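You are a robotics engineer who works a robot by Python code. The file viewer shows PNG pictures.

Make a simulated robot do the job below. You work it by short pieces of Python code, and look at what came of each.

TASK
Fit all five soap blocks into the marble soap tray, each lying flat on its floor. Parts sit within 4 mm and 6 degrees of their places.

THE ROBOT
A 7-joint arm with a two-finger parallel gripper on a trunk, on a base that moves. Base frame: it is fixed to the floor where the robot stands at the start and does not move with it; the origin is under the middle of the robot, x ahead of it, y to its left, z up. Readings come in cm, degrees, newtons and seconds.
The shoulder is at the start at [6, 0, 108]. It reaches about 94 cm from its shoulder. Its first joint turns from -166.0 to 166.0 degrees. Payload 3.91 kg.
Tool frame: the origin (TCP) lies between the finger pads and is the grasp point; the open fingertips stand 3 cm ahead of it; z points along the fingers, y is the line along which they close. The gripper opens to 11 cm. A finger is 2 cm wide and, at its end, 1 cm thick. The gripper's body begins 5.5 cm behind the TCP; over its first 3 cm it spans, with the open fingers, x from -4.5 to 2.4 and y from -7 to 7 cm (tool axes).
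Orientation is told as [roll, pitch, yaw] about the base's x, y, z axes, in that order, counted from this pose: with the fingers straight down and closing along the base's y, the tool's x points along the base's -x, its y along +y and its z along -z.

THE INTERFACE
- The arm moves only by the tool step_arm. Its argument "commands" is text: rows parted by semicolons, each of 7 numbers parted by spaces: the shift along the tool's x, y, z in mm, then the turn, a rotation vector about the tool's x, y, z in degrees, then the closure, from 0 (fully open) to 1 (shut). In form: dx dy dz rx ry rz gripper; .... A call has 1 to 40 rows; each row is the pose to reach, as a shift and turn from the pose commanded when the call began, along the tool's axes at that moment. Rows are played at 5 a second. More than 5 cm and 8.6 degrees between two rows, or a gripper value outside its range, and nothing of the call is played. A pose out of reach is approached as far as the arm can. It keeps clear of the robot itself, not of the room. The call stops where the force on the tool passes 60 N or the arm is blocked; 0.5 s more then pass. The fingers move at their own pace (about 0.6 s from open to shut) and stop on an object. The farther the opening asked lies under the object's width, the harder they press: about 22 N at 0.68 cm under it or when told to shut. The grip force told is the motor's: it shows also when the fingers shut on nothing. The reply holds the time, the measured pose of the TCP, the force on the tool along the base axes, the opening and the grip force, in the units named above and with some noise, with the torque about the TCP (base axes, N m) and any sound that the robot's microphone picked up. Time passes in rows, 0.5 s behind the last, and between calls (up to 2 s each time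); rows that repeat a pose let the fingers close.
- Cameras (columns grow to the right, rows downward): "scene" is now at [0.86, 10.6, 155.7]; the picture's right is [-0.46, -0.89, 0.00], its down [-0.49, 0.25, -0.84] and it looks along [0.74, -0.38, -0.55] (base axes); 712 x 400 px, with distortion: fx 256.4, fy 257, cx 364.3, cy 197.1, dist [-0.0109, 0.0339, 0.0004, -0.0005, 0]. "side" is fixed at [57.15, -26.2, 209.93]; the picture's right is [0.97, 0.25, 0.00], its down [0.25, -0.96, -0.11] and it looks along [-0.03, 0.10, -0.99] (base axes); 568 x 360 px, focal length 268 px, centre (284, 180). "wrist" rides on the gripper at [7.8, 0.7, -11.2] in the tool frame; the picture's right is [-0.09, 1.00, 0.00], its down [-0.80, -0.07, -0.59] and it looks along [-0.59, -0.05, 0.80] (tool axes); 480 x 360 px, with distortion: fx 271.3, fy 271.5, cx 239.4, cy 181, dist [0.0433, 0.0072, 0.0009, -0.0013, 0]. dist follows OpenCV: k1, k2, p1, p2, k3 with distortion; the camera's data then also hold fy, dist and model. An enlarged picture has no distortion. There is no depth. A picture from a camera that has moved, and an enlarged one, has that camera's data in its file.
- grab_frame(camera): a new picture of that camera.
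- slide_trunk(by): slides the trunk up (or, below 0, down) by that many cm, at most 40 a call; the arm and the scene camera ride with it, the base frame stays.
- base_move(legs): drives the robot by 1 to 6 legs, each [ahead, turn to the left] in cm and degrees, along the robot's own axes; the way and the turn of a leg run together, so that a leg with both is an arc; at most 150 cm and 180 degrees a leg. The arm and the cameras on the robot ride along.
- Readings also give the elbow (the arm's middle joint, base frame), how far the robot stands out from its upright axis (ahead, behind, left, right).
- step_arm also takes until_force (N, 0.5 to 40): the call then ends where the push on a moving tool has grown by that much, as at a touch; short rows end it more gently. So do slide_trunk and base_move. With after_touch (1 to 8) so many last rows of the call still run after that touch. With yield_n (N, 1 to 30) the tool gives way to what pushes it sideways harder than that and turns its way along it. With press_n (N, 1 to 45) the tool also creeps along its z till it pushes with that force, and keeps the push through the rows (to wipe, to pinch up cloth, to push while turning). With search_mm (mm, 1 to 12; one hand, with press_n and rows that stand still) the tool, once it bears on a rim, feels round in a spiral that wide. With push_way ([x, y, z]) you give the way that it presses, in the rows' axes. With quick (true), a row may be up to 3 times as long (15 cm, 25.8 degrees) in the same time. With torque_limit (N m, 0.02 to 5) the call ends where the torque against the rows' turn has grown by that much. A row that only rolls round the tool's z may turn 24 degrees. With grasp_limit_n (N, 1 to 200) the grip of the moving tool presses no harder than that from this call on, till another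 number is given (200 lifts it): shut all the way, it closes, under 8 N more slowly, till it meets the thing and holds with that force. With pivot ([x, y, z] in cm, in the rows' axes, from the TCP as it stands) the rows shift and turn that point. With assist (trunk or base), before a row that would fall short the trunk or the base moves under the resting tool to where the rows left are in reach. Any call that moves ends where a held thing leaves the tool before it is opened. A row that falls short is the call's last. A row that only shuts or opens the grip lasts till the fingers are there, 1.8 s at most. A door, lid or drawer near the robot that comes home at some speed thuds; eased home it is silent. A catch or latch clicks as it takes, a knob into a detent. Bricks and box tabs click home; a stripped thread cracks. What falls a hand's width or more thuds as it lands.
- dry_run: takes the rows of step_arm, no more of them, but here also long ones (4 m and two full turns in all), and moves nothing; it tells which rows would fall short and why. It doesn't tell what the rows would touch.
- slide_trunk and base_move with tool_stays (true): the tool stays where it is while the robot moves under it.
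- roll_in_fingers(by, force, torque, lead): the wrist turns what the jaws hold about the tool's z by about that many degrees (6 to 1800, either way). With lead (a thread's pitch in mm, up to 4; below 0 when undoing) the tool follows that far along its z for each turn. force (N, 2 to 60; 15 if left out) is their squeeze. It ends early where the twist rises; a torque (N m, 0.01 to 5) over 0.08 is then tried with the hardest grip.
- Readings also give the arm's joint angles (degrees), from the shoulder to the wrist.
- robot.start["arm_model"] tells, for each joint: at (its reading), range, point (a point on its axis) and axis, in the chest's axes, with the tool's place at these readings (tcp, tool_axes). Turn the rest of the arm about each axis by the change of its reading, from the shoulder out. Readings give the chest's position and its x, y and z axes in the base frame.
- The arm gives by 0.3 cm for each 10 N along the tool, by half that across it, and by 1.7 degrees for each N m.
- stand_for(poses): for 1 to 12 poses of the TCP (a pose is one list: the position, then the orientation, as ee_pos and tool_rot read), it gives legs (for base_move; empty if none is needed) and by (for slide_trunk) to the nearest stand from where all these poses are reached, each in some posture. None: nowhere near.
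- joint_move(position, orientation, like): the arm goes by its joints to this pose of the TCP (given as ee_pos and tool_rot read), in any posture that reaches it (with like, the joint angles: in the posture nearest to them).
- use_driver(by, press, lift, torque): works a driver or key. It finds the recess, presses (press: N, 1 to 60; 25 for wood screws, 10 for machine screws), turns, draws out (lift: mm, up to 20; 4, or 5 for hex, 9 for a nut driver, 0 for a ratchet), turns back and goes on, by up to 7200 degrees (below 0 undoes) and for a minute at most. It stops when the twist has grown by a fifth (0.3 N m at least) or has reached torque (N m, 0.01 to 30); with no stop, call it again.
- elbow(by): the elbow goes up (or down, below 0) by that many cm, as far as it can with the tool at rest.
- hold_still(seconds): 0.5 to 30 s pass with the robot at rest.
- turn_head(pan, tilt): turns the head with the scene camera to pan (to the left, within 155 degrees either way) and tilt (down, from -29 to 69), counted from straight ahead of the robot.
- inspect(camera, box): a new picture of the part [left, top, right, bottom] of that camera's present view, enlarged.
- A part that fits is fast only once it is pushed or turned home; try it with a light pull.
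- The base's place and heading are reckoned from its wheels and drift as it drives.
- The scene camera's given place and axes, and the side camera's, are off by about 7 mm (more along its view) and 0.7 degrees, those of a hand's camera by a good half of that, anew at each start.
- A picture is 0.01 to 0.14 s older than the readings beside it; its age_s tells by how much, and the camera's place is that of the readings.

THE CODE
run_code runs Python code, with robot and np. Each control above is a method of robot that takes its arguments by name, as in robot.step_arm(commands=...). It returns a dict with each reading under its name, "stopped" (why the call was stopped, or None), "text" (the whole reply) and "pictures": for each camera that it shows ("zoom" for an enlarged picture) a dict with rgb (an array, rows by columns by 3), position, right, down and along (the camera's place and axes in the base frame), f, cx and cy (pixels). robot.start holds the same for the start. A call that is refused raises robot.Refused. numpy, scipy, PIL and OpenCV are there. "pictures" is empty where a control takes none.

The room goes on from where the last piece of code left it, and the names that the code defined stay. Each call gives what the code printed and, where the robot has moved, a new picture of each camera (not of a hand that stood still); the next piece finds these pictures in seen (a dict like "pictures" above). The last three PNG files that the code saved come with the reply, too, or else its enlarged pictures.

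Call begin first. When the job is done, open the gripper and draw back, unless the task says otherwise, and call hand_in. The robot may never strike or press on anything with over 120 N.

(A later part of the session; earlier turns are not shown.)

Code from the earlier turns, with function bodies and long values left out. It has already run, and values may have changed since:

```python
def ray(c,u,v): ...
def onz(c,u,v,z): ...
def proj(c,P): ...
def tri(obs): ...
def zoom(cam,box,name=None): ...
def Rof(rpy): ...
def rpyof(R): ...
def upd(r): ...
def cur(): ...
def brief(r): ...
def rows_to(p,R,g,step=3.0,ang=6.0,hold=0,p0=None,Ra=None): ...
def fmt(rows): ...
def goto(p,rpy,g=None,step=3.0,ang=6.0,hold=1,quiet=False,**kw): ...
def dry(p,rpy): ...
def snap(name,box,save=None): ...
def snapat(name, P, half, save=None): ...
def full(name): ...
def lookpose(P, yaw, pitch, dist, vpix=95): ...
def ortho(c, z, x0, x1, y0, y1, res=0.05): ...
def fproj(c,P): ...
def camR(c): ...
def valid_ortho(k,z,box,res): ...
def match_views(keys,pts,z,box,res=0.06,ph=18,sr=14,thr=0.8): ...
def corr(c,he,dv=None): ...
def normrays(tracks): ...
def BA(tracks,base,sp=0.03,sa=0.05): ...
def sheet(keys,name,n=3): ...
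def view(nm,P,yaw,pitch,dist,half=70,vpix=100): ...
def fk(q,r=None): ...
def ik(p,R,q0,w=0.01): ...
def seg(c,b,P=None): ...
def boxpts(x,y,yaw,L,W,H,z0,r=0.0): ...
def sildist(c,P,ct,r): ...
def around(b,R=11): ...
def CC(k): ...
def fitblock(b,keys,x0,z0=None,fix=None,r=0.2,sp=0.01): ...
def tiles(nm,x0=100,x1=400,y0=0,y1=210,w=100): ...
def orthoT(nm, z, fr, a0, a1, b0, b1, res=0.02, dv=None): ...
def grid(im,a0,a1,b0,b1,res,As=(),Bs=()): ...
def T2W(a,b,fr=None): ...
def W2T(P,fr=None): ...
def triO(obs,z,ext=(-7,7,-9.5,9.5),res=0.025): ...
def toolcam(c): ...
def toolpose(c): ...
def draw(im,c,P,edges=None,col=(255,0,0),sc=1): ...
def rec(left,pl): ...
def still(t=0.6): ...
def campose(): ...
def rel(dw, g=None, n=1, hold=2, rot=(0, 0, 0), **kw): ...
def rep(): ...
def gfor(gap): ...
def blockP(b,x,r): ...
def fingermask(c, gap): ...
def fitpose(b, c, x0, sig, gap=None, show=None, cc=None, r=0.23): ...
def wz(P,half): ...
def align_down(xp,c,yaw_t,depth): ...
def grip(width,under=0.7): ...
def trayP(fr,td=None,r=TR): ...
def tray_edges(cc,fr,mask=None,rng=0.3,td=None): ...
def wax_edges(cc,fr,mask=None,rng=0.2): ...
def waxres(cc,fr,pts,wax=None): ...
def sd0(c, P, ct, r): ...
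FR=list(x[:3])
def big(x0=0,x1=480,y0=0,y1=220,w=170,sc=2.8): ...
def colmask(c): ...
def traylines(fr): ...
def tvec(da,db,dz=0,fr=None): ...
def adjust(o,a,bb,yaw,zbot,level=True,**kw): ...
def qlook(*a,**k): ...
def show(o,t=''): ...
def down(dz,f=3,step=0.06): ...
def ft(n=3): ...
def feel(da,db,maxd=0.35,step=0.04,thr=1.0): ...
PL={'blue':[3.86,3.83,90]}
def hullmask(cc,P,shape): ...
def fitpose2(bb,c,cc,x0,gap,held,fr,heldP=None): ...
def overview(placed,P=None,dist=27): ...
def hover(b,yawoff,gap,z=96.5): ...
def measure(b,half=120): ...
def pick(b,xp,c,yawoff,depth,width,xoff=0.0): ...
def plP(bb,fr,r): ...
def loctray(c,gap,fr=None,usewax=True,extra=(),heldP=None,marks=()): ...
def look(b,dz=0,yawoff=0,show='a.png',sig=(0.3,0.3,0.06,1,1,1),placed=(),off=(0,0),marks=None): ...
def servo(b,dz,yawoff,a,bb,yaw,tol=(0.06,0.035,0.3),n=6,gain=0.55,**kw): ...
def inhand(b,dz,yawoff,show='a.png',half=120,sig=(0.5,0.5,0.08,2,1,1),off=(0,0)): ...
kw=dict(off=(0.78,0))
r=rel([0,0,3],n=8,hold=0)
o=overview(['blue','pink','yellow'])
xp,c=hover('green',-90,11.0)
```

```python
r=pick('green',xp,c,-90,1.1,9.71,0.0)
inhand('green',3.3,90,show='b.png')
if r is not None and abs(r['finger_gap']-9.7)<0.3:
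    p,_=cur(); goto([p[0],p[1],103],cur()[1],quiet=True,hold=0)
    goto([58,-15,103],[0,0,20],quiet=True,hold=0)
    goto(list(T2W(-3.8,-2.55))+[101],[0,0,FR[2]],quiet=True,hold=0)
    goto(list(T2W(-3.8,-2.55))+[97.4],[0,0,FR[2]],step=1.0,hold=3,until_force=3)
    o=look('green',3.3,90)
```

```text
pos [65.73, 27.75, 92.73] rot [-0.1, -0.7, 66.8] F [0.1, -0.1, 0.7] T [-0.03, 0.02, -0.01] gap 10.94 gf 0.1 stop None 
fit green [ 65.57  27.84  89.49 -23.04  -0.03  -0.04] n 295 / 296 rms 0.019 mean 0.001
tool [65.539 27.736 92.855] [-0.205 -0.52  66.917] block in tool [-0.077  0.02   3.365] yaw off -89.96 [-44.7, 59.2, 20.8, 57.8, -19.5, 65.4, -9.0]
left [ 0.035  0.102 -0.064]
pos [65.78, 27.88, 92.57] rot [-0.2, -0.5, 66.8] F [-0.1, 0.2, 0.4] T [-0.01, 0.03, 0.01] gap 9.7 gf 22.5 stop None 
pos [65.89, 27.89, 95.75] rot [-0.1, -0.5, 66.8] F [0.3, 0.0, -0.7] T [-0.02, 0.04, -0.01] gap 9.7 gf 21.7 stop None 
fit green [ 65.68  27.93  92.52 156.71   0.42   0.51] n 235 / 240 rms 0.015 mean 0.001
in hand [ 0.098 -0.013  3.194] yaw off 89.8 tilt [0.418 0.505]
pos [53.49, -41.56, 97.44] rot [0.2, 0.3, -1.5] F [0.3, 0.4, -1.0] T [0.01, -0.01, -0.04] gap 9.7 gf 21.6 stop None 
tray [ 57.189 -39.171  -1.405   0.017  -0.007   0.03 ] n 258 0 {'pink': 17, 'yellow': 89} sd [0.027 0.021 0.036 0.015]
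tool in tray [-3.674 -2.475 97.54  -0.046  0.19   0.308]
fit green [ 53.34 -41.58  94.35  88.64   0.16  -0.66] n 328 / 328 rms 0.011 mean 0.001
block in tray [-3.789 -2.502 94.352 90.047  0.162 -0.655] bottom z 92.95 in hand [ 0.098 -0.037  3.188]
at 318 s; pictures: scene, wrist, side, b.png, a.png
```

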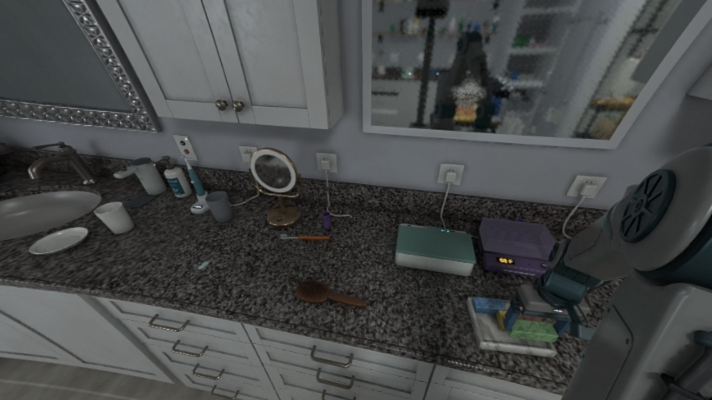

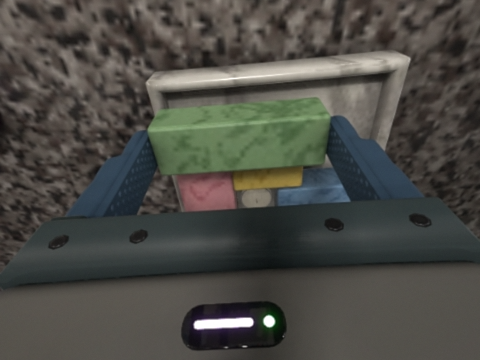

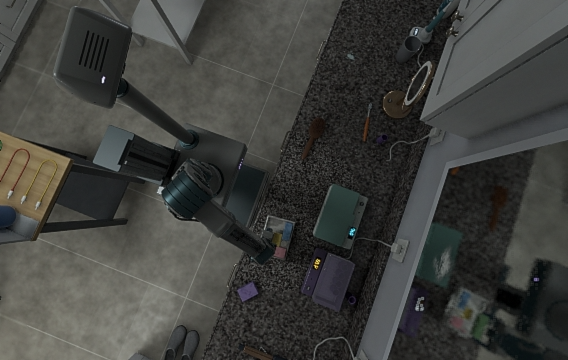

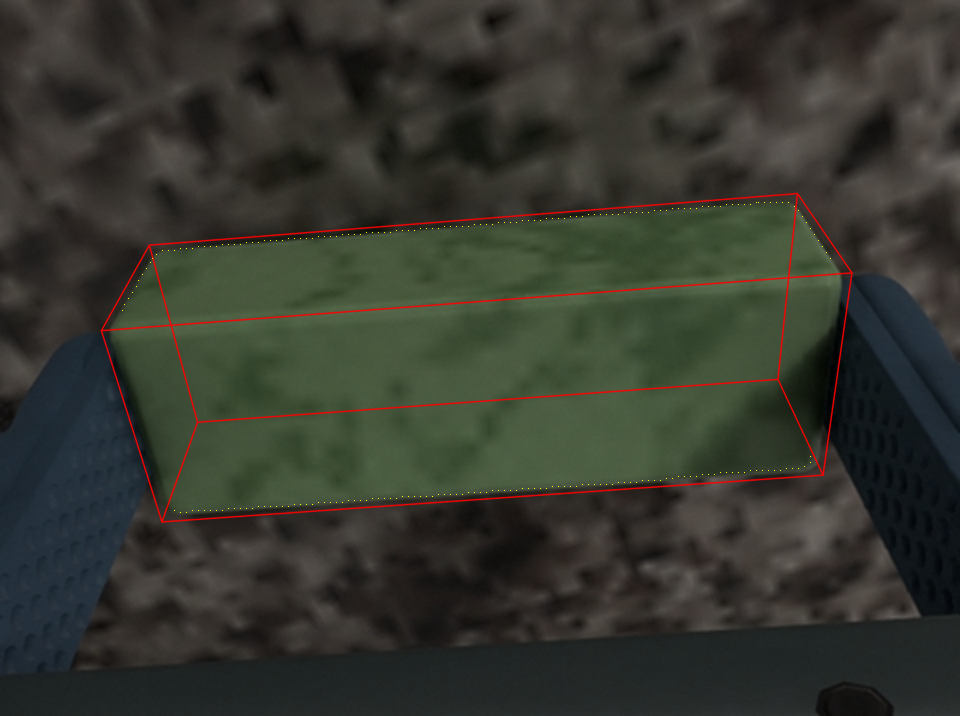

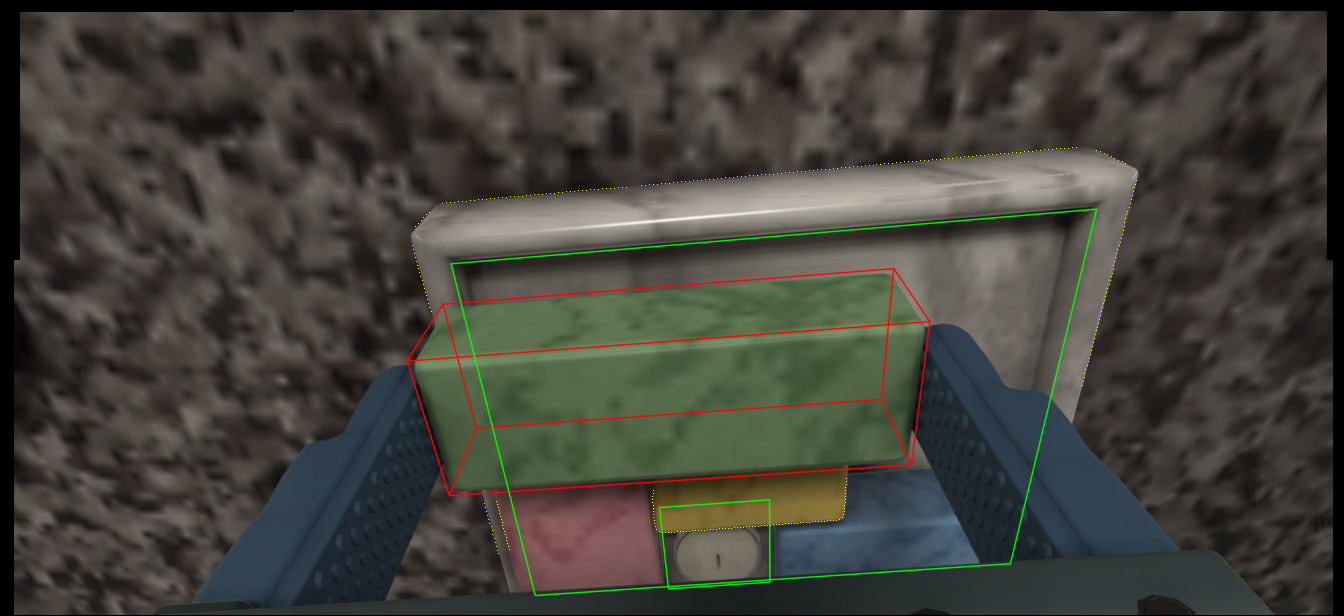

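```python
kw=dict(off=(0.1,0))
rel(tvec(-0.13,0),rot=[-0.4,0,0],hold=2)
o=qlook('green',3.19,90,**kw); show(o)
r=down(o['blk'][2]-1.4-90.95,3,0.07)
o=servo('green',3.19,90,-3.78,-2.55,90,tol=(0.035,0.12,0.25),**kw)
```

```text
blk [-3.887 -2.509 94.331 90.044 -0.122 -0.135] tool [-3.773 -2.457 97.508 -0.037 -0.301  0.179] fr [ 57.261 -39.18   -1.42 ]
pos [53.38, -41.52, 95.39] rot [-0.3, 0.3, -1.5] F [-0.2, -0.4, -1.3] T [0.01, -0.02, -0.03] gap 9.7 gf 21.7 stop None 
mean F [0.18, -0.03, -0.88] T [-0.02, 0.02, 0.02]
 blk [-3.941 -2.501 92.358 90.161  0.463 -0.409] bottom 90.96 tilt [-0.264  0.242]
 blk [-3.822 -2.497 92.322 90.13   0.204 -0.384] bottom 90.92 tilt [-0.279  0.14 ]
 blk [-3.824 -2.479 92.404 90.04   0.146 -0.189] bottom 91.0 tilt [-0.315  0.202]
 blk [-3.744 -2.572 92.358 90.15   0.22  -0.343] bottom 90.96 tilt [-0.268  0.301]
 blk [-3.743 -2.575 92.356 90.124  0.17  -0.304] bottom 90.96 tilt [-0.271  0.302]
 blk [-3.744 -2.57  92.358 90.087  0.195 -0.27 ] bottom 90.96 tilt [-0.272  0.309]
 blk [-3.742 -2.573 92.356 90.099  0.223 -0.255] bottom 90.96 tilt [-0.275  0.306]
at 329 s; pictures: scene, wrist, side, a.png
```

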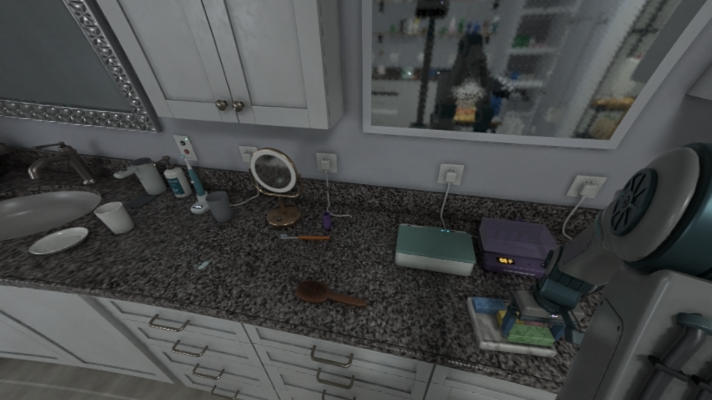

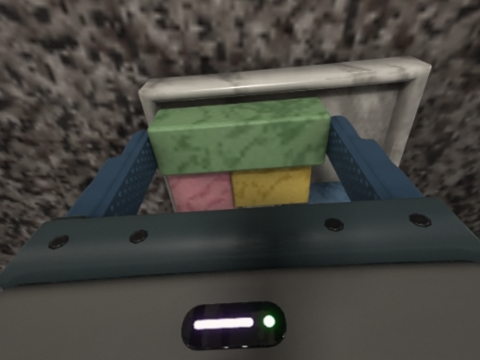

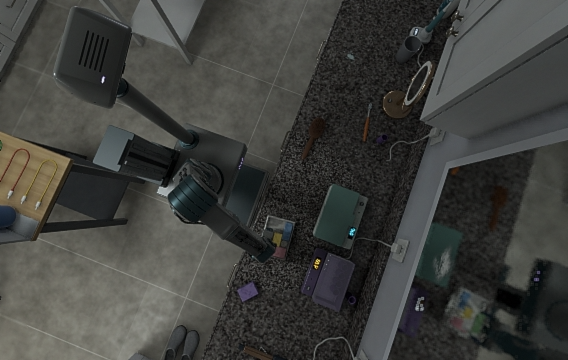

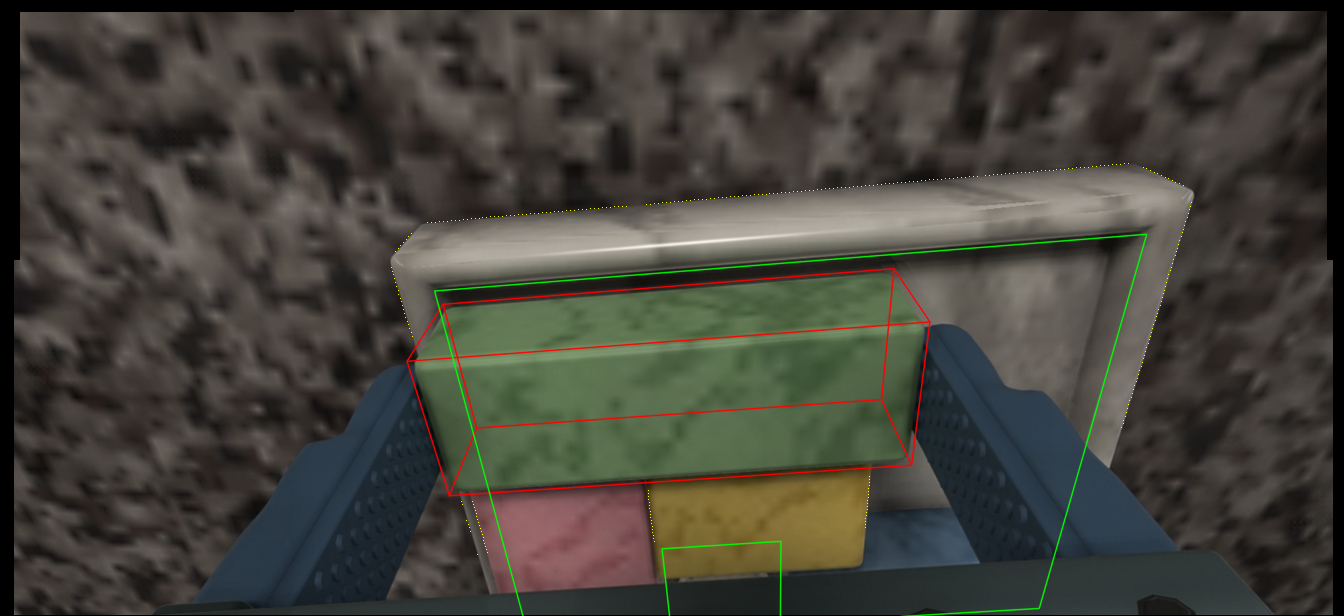

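```python
r=down(0.8,3,0.05); o=qlook('green',3.19,90,**kw); show(o)
if not r['stopped']:
    r=down(1.0,3,0.05); o=qlook('green',3.19,90,**kw); show(o)
```

```text
pos [53.34, -41.57, 94.84] rot [-0.3, 0.3, -1.5] F [0.6, 0.3, -0.6] T [-0.03, -0.02, -0.01] gap 9.7 gf 21.4 stop None 
mean F [-0.03, -0.11, -0.98] T [-0.01, 0.03, -0.02]
 blk [-3.836 -2.554 91.647 89.974 -1.254 -0.065] tool [-3.733 -2.503 94.834 -0.058 -0.333  0.252] fr [ 57.105 -39.135  -1.334]
pos [53.39, -41.58, 93.9] rot [-0.2, 0.2, -1.5] F [0.3, -0.3, 0.6] T [0.08, 0.0, 0.0] gap 9.7 gf 21.8 stop stopped in row 20: the force on the tool changed by as much as was asked; the commanded pose now lies on the row's line, as far along as the tool got 
mean F [-0.25, 0.22, 0.16] T [0.04, 0.06, -0.01]
 blk [ -3.669  -2.591  90.806  90.458 -12.421  -0.898] tool [-3.662 -2.509 93.99  -0.055 -0.261  0.147] fr [ 57.188 -39.202  -1.431]
at 339 s; pictures: scene, wrist, side, a.png
```

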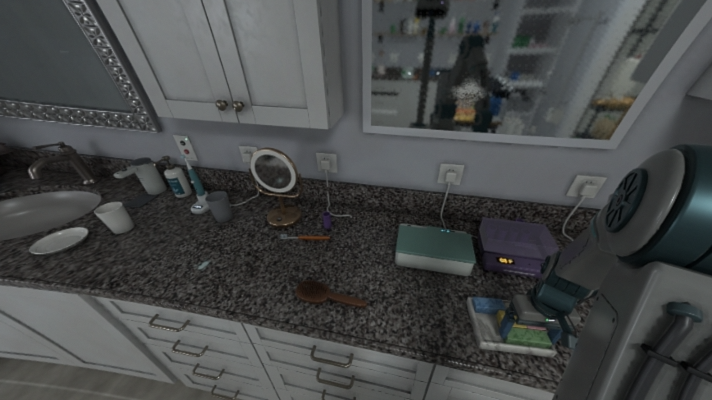

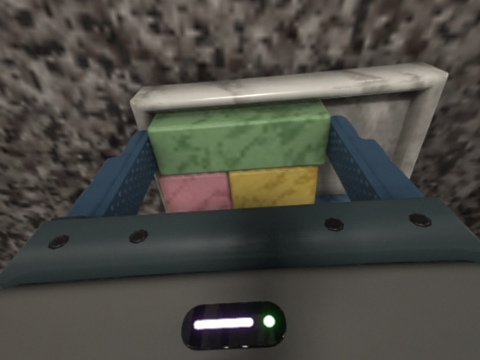

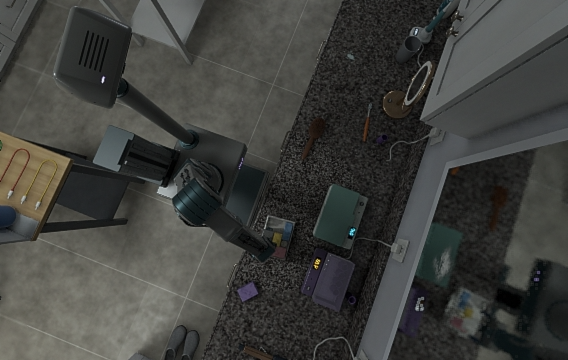

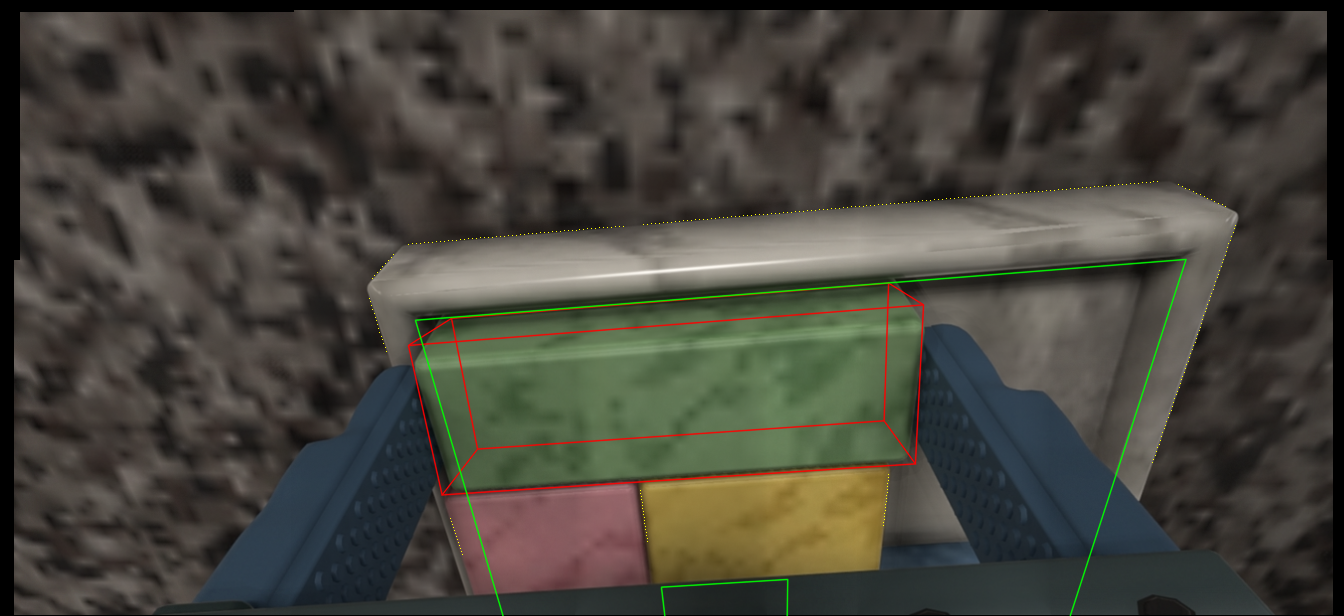

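```python
rel([0,0,0.07],hold=1)
ok=feel(0,-1,maxd=0.48,thr=1.5); print(ok); o=qlook(None,marks=['pink','yellow']); show(o)
```

```text
0.04 f=0.08 [-0.72  0.1   0.78]
  0.08 f=0.12 [-0.01  0.12  0.26]
  0.12 f=0.11 [0.   0.11 0.6 ]
  0.16 f=0.04 [0.17 0.04 0.19]
  0.20 f=0.15 [0.55 0.14 0.55]
  0.24 f=0.26 [-0.26  0.27 -0.16]
  0.28 f=2.03 [0.28 2.02 1.36]
True
 blk None tool [-3.731 -2.761 93.981 -0.031 -0.2    0.202] fr [ 57.162 -39.272  -1.406]
at 347 s; pictures: scene, wrist, side, a.png
```

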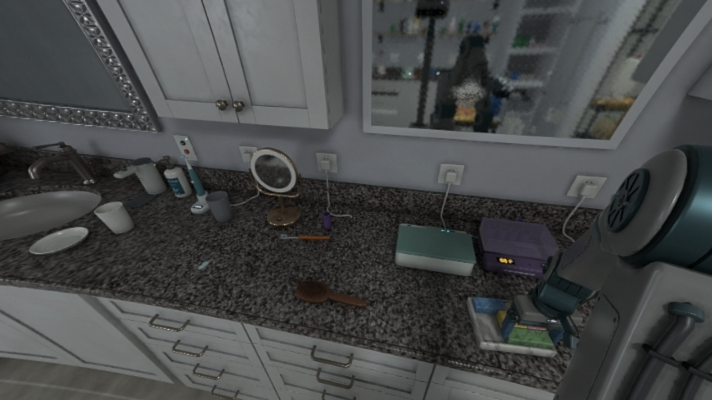

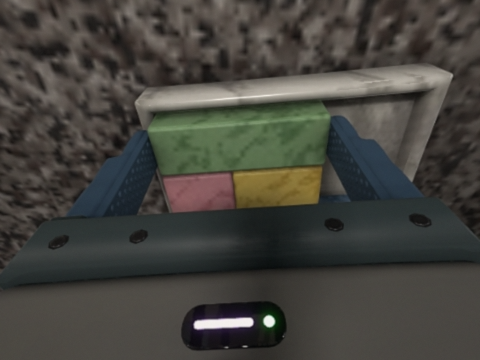

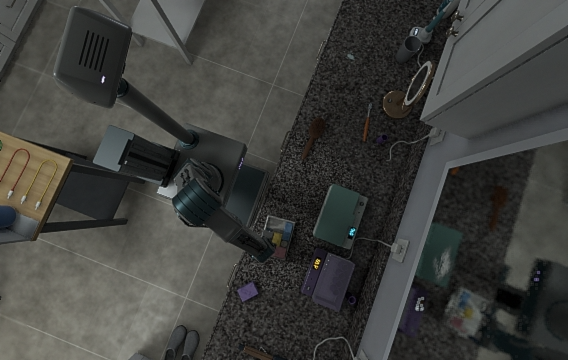

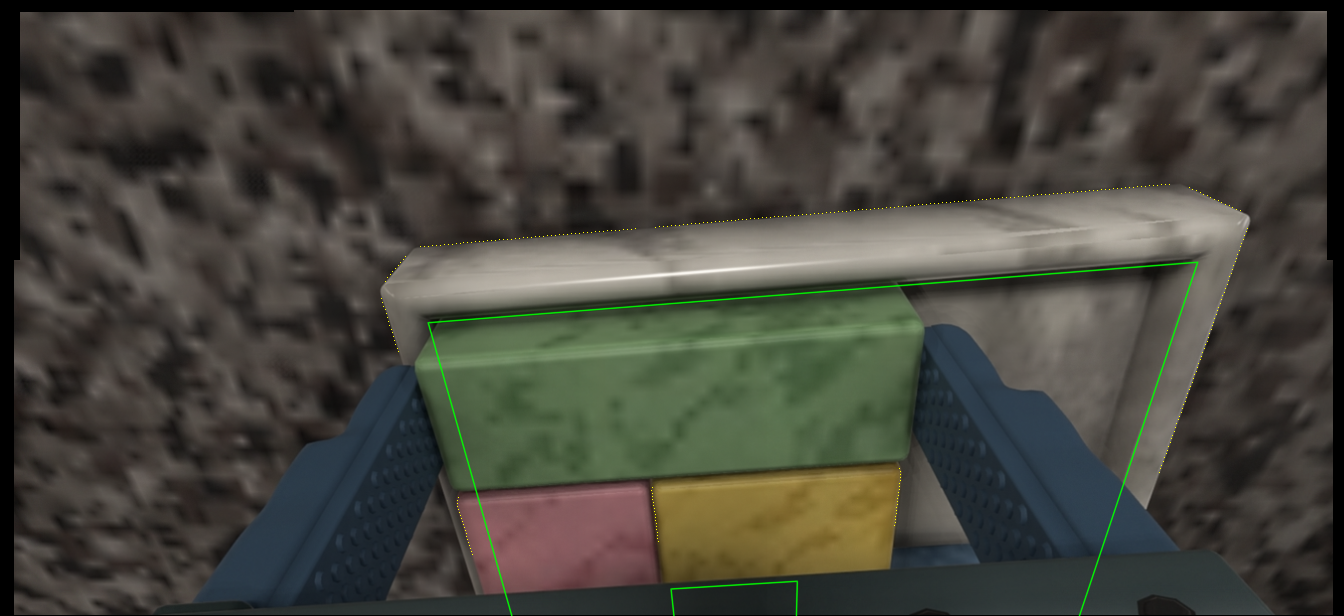

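```python
rel([0,0,-0.03],hold=1)
r=rel([0,0,0],g=gfor(10.3),hold=3); brief(r)
r=rel([0,0,3],n=8,hold=0); brief(r)
PL['green']=[-3.83,-2.8,90]
rel([0,0,6],n=3,hold=0)
o=overview(['blue','pink','yellow','green'])
```

```text
pos [53.46, -41.9, 93.92] rot [-0.2, 0.3, -1.5] F [-0.9, -0.5, 0.0] T [0.0, 0.05, 0.01] gap 10.31 gf 0.1 stop None 
pos [53.34, -41.99, 96.98] rot [-0.2, 0.1, -1.4] F [0.8, -0.2, 0.4] T [0.01, -0.02, -0.02] gap 10.31 gf 0.0 stop None 
tray [ 57.229 -39.156  -1.325  -0.062  -0.036   0.009] n 399 37 {} sd [0.029 0.039 0.028 0.008]
tool in tray [  3.756  -0.317 104.627  -0.057  -0.147  19.967]
   n 122 sd [0.007 0.007 0.023 0.12 ]
  blue in tray [ 3.863  3.834 90.72  90.152 -0.     0.   ]
   n 157 sd [0.005 0.009 0.027 0.122]
  pink in tray [ 1.665 -5.542 90.737 -0.021  0.    -0.001]
   n 194 sd [0.005 0.005 0.037 0.154]
  yellow in tray [  0.006  -0.716  90.752 -89.798  -0.     -0.003]
   n 175 sd [0.008 0.006 0.029 0.08 ]
  green in tray [-3.798 -2.785 90.793 89.964  0.001  0.002]
at 354 s; pictures: scene, wrist, side, a.png, b.png
```

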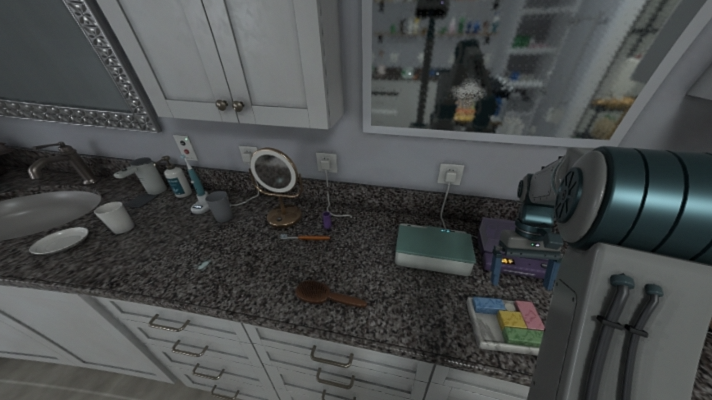

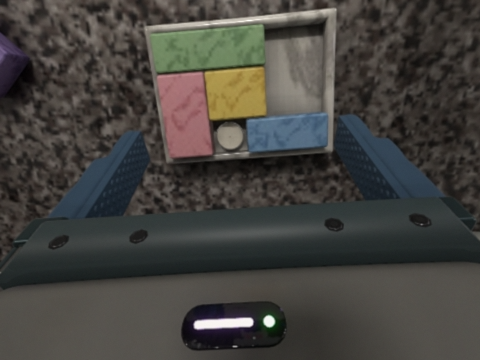

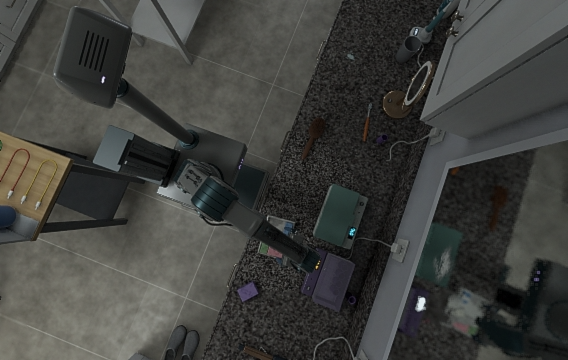

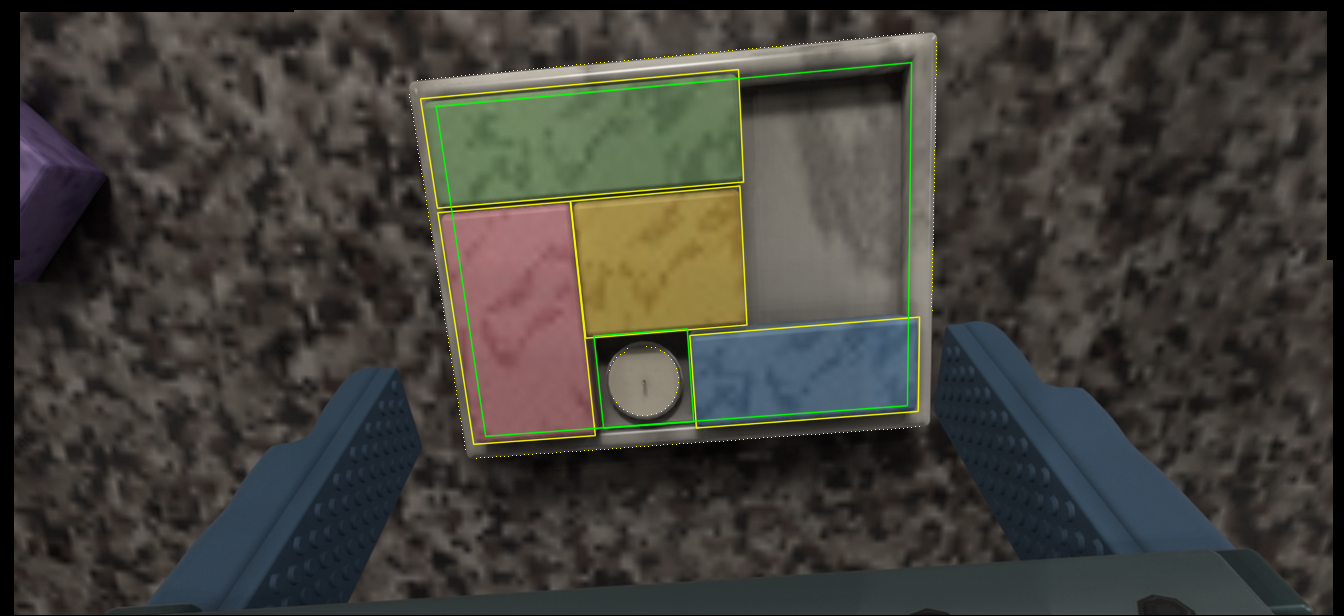

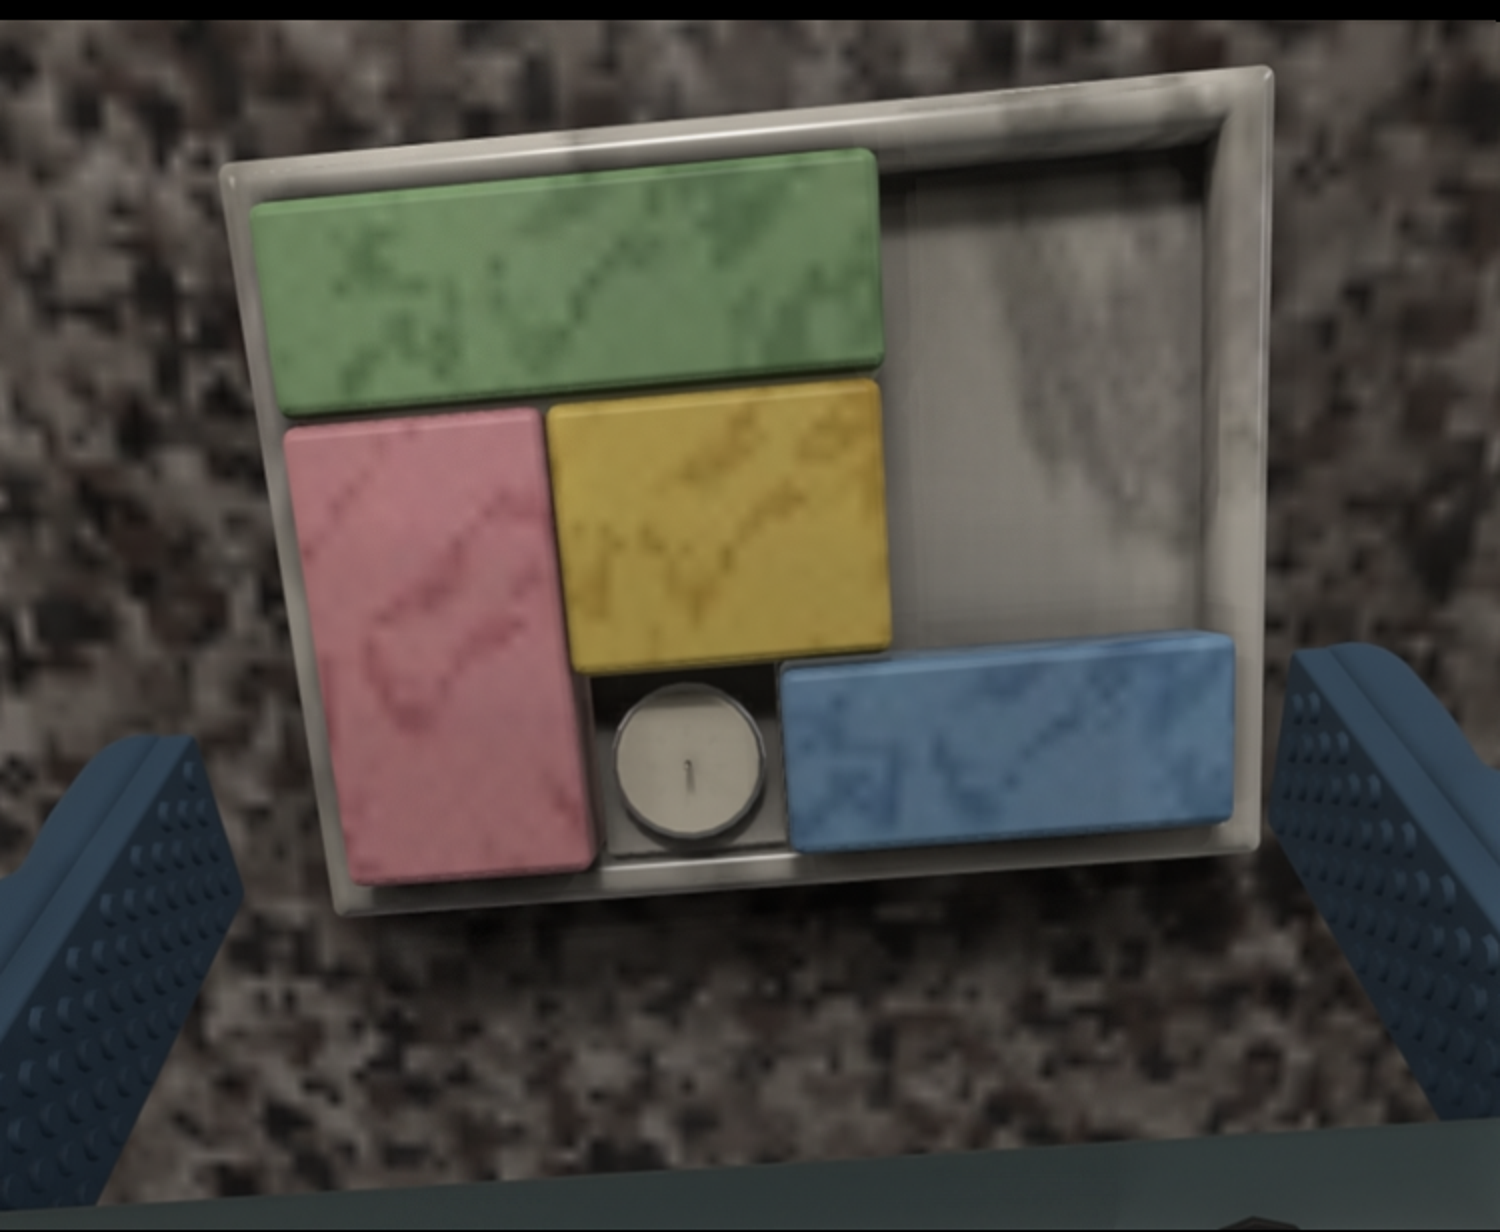

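```python
PL['green']=[-3.798,-2.785,90]; PL['pink']=[1.65,-5.54,0]
xp,c=hover('purple',0,7.2)
r=pick('purple',xp,c,0,0.62,5.33,0.0)
inhand('purple',3.75,0,show='b.png',half=130)
```

```text
pos [50.88, -64.19, 96.37] rot [0.0, -0.1, 40.2] F [-0.2, 0.2, -1.2] T [-0.04, -0.02, 0.0] gap 7.2 gf 0.0 stop None 
fit purple [ 50.76 -64.32  89.39  40.38  -0.02   0.04] n 250 / 250 rms 0.016 mean -0.001
tool [ 50.736 -64.165  96.415] [-0.047 -0.03  40.281] block in tool [ 0.087 -0.126  7.026] yaw off 0.1 [46.1, 31.8, -2.7, 101.5, 2.1, 46.8, -95.9]
pos [50.72, -64.38, 93.34] rot [0.0, -0.1, 40.2] F [-0.4, 0.3, 0.0] T [0.02, 0.03, -0.01] gap 7.2 gf 0.0 stop None 
fit purple [ 50.83 -64.27  89.41  40.27   0.02   0.1 ] n 281 / 282 rms 0.021 mean -0.002
tool [ 50.769 -64.243  93.37 ] [ 0.056 -0.077 40.288] block in tool [-0.028 -0.063  3.964] yaw off -0.02 [46.4, 34.8, -2.4, 102.3, 2.2, 42.9, -96.1]
left [ 0.064 -0.023 -0.184]
pos [50.93, -64.39, 93.11] rot [0.0, -0.1, 40.2] F [0.1, -0.2, 0.4] T [0.01, 0.02, 0.0] gap 5.33 gf 22.1 stop None 
pos [50.83, -64.38, 96.03] rot [0.0, -0.1, 40.2] F [-0.1, 0.9, -1.5] T [0.03, 0.02, 0.01] gap 5.33 gf 21.9 stop None 
fit purple [ 50.67 -64.41  92.36  40.49   0.79   0.6 ] n 193 / 218 rms 0.015 mean -0.0
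in hand [ 0.087 -0.015  3.687] yaw off 0.23 tilt [0.789 0.603]
at 367 s; pictures: scene, wrist, side, a.png, b.png
```

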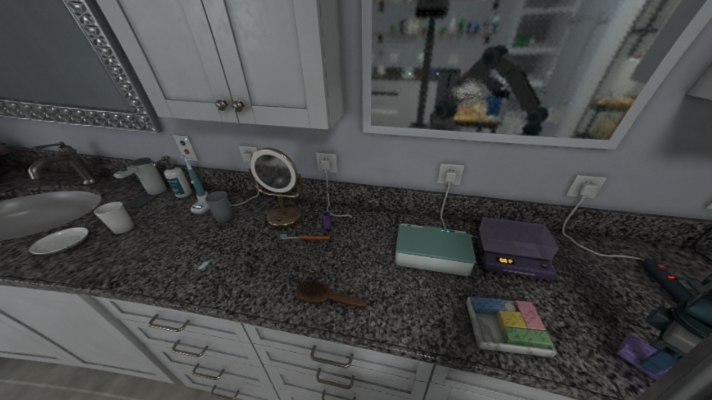

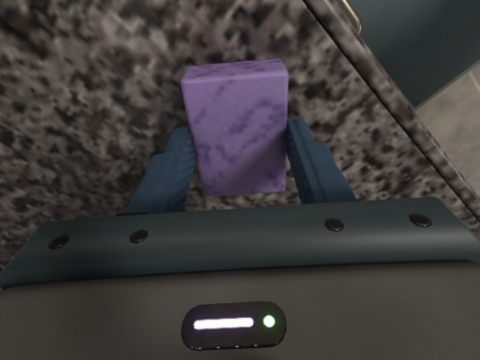

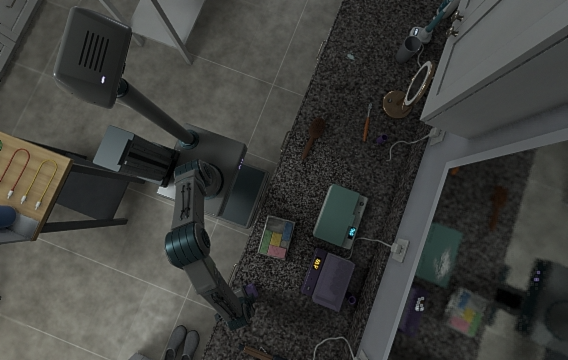

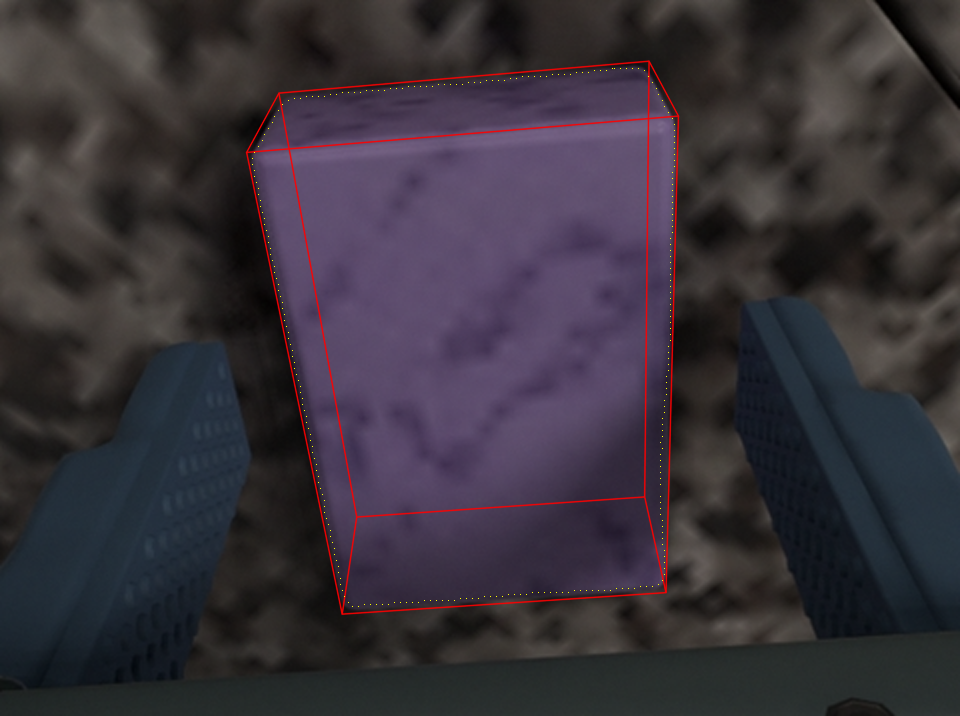

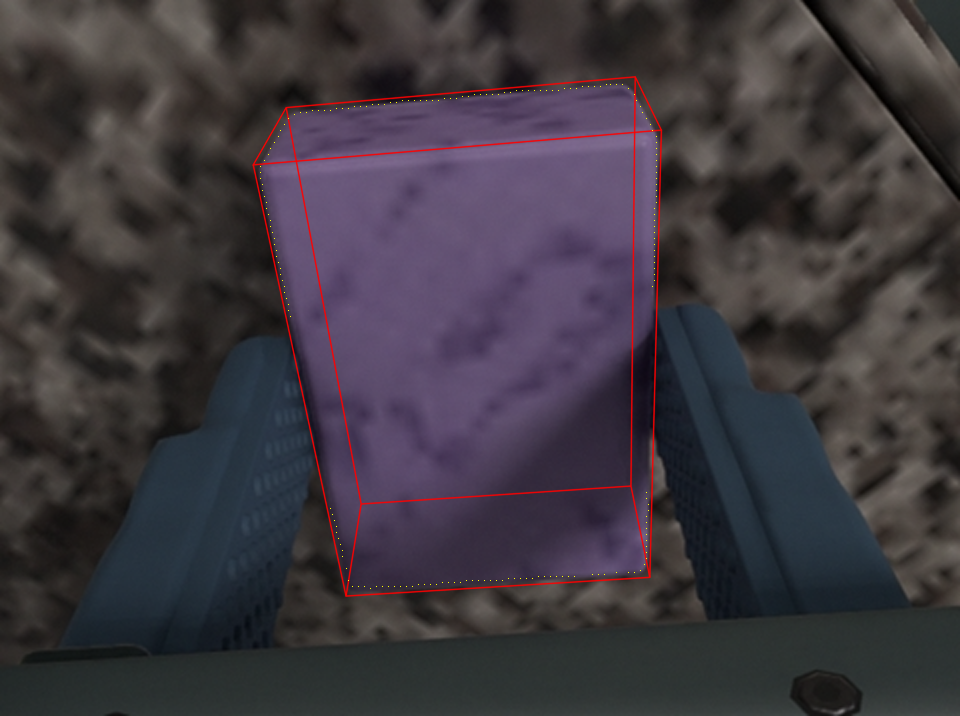

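```python
goto([54,-60,101],[0,0,30],step=2,quiet=True,hold=0)
goto(list(T2W(-1.6,4.95))+[101],[0,0,FR[2]],step=2,quiet=True,hold=0)
goto(list(T2W(-1.6,4.95))+[97.8],[0,0,FR[2]],step=1.0,hold=3,until_force=3)
kw=dict(off=(0.06,0))
o=look('purple',3.69,0,**kw)
o=servo('purple',3.69,0,-1.68,4.98,0,tol=(0.06,0.06,0.3),**kw)
```

```text
pos [55.55, -34.16, 97.94] rot [-0.2, -0.4, -1.4] F [1.3, 0.3, -1.7] T [-0.01, -0.02, 0.0] gap 5.33 gf 21.4 stop None 
tray [ 57.136 -39.122  -1.435   0.052  -0.041   0.003] n 204 0 {'pink': 72, 'yellow': 46, 'green': 164} sd [0.019 0.033 0.033 0.02 ]
tool in tray [-1.681  5.088 98.052 -0.147 -0.052 -0.31 ]
fit purple [ 55.52 -34.03  94.38  -1.61  -0.51  -0.79] n 310 / 310 rms 0.008 mean 0.0
block in tray [-1.745  5.045 94.378 -0.176 -0.506 -0.789] bottom z 92.98 in hand [ 0.084 -0.04   3.674]
 blk [-1.744  5.046 94.382 -0.171 -0.441 -0.823] bottom 92.98 tilt [-0.037 -0.307]
 blk [-1.633  4.956 94.413 -0.221 -0.452 -0.892] bottom 93.01 tilt [-0.071 -0.38 ]
at 374 s; pictures: scene, wrist, side, a.png
```

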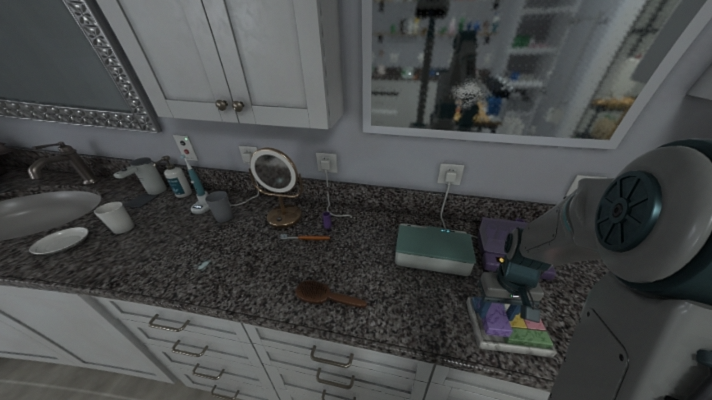

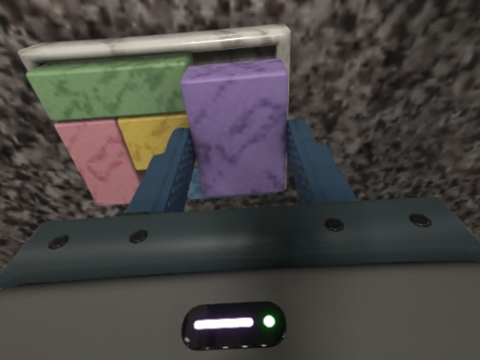

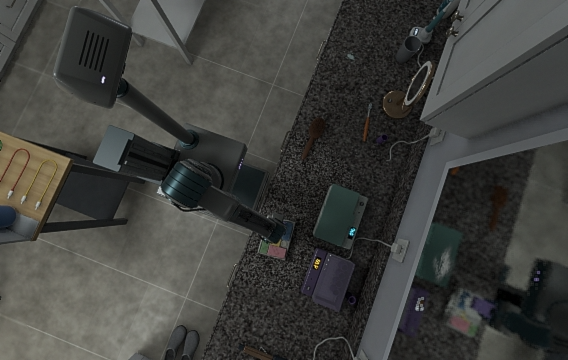

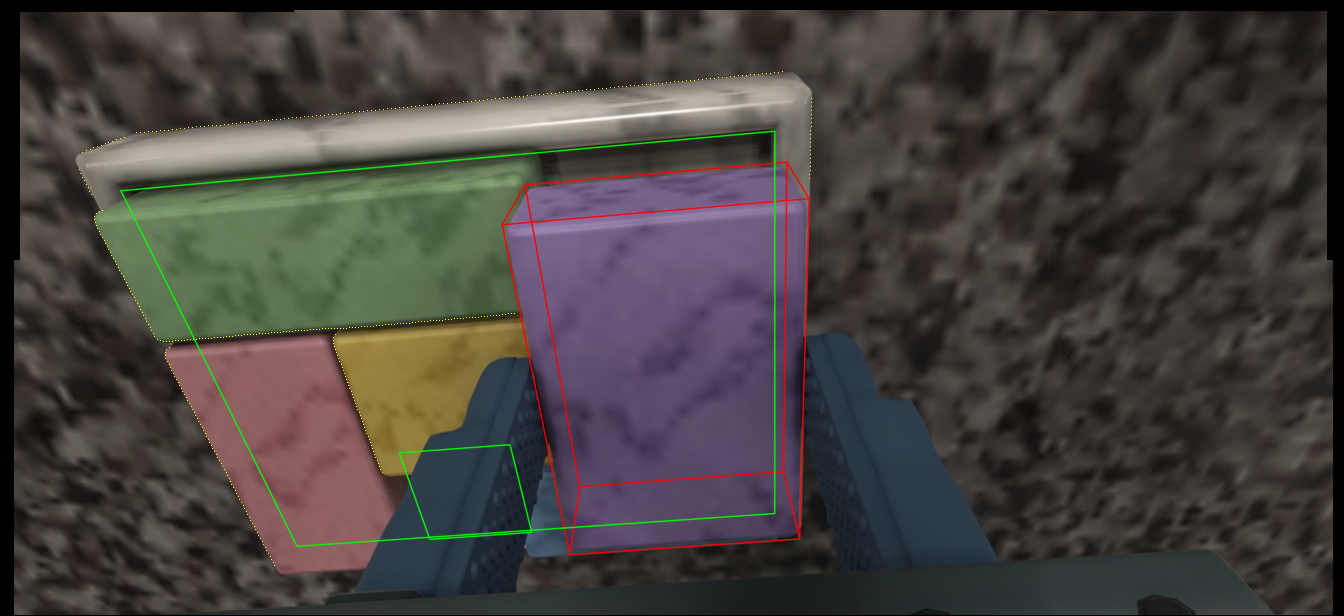

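```python
rel([0,0,0],rot=[0.25,0.55,0.1],hold=2)
o=servo('purple',3.68,0,-1.68,4.98,0,tol=(0.07,0.07,0.35),n=3,**kw)
r=down(o['blk'][2]-1.4-90.95,3,0.07)
if not r['stopped']:
    o=servo('purple',3.68,0,-1.56,4.865,0,tol=(0.045,0.04,0.3),**kw)
```

```text
blk [-1.658  4.945 94.358  0.058 -0.566 -0.238] bottom 92.96 tilt [-0.142  0.444]
pos [55.57, -34.01, 95.98] rot [-0.2, 0.4, -1.4] F [0.4, 0.8, -1.7] T [-0.01, 0.01, 0.01] gap 5.33 gf 22.1 stop None 
mean F [0.12, -0.1, -1.04] T [0.01, 0.0, -0.01]
 blk [-1.75   5.005 92.336  0.142 -0.474 -0.118] bottom 90.94 tilt [-0.184  0.405]
 blk [-1.592  4.918 92.367  0.108 -0.483 -0.184] bottom 90.97 tilt [-0.212  0.421]
 blk [-1.594  4.931 92.321  0.112 -0.461 -0.166] bottom 90.92 tilt [-0.204  0.431]
 blk [-1.592  4.93  92.321  0.117 -0.445 -0.198] bottom 90.92 tilt [-0.205  0.429]
 blk [-1.584  4.813 92.357  0.127 -0.453 -0.198] bottom 90.96 tilt [-0.253  0.401]
 blk [-1.56   4.802 92.311  0.129 -0.485 -0.204] bottom 90.91 tilt [-0.261  0.393]
 blk [-1.565  4.808 92.311  0.131 -0.422 -0.149] bottom 90.91 tilt [-0.257  0.405]
at 386 s; pictures: scene, wrist, side, a.png
```

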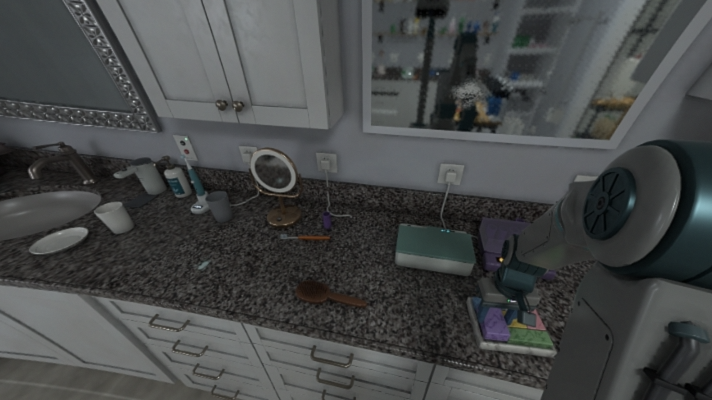

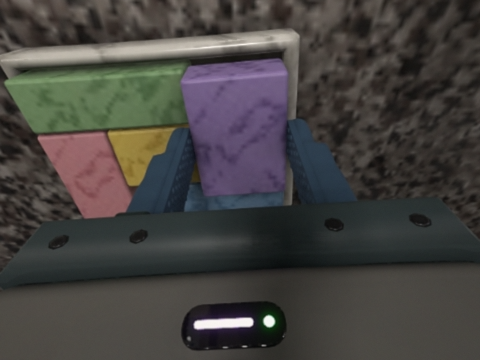

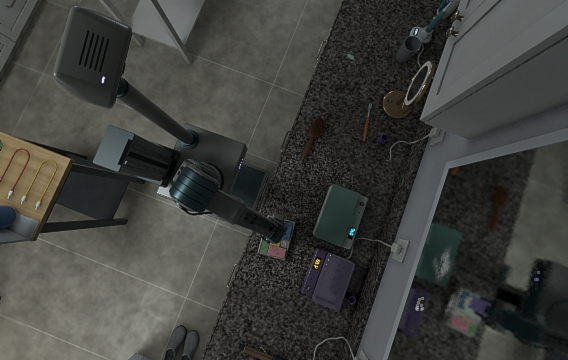

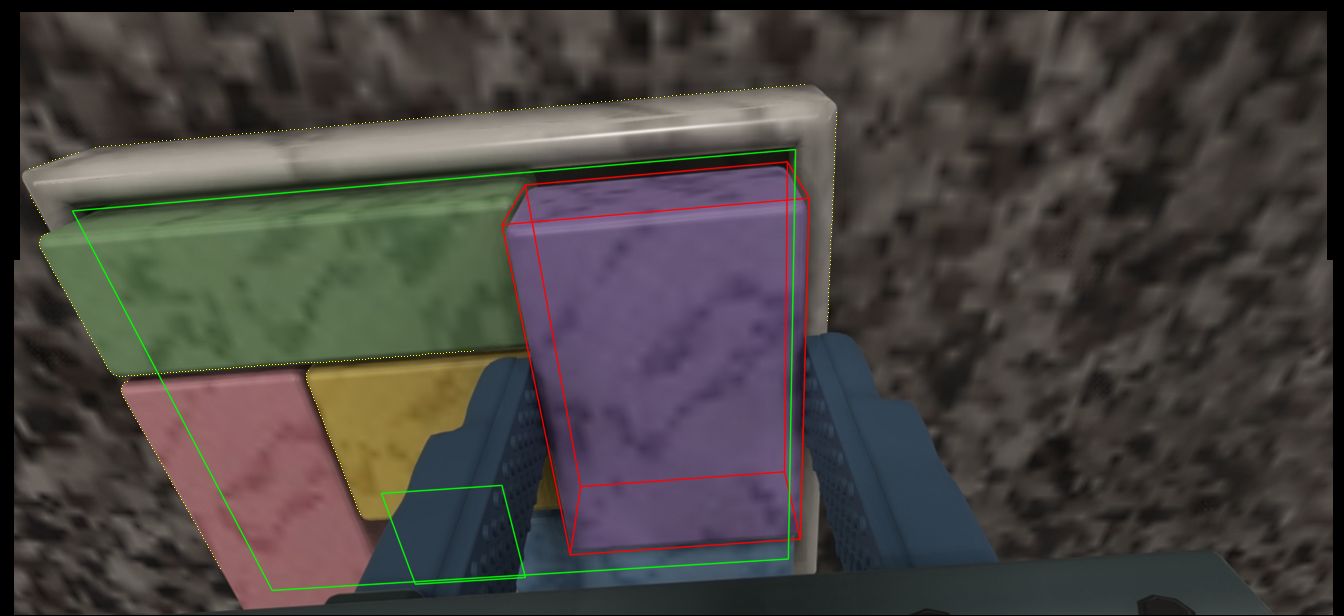

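```python
print(o['tool'])
r=down(o['tool'][2]-95.22,3,0.04); o=qlook('purple',3.68,0,**kw); show(o)
```

```text
[-1.455  4.859 95.988  0.08  -0.257  0.405]
pos [55.82, -34.18, 95.1] rot [-0.2, 0.4, -1.4] F [-0.7, -0.4, -1.9] T [0.02, 0.02, 0.02] gap 5.33 gf 22.3 stop None 
mean F [-0.21, 0.22, -0.86] T [0.03, -0.02, -0.04]
 blk [-1.512  4.833 91.535  0.108 -0.37   0.102] tool [-1.424  4.879 95.22   0.093 -0.137  0.397] fr [ 57.171 -39.175  -1.417]
at 391 s; pictures: scene, wrist, side, a.png
```

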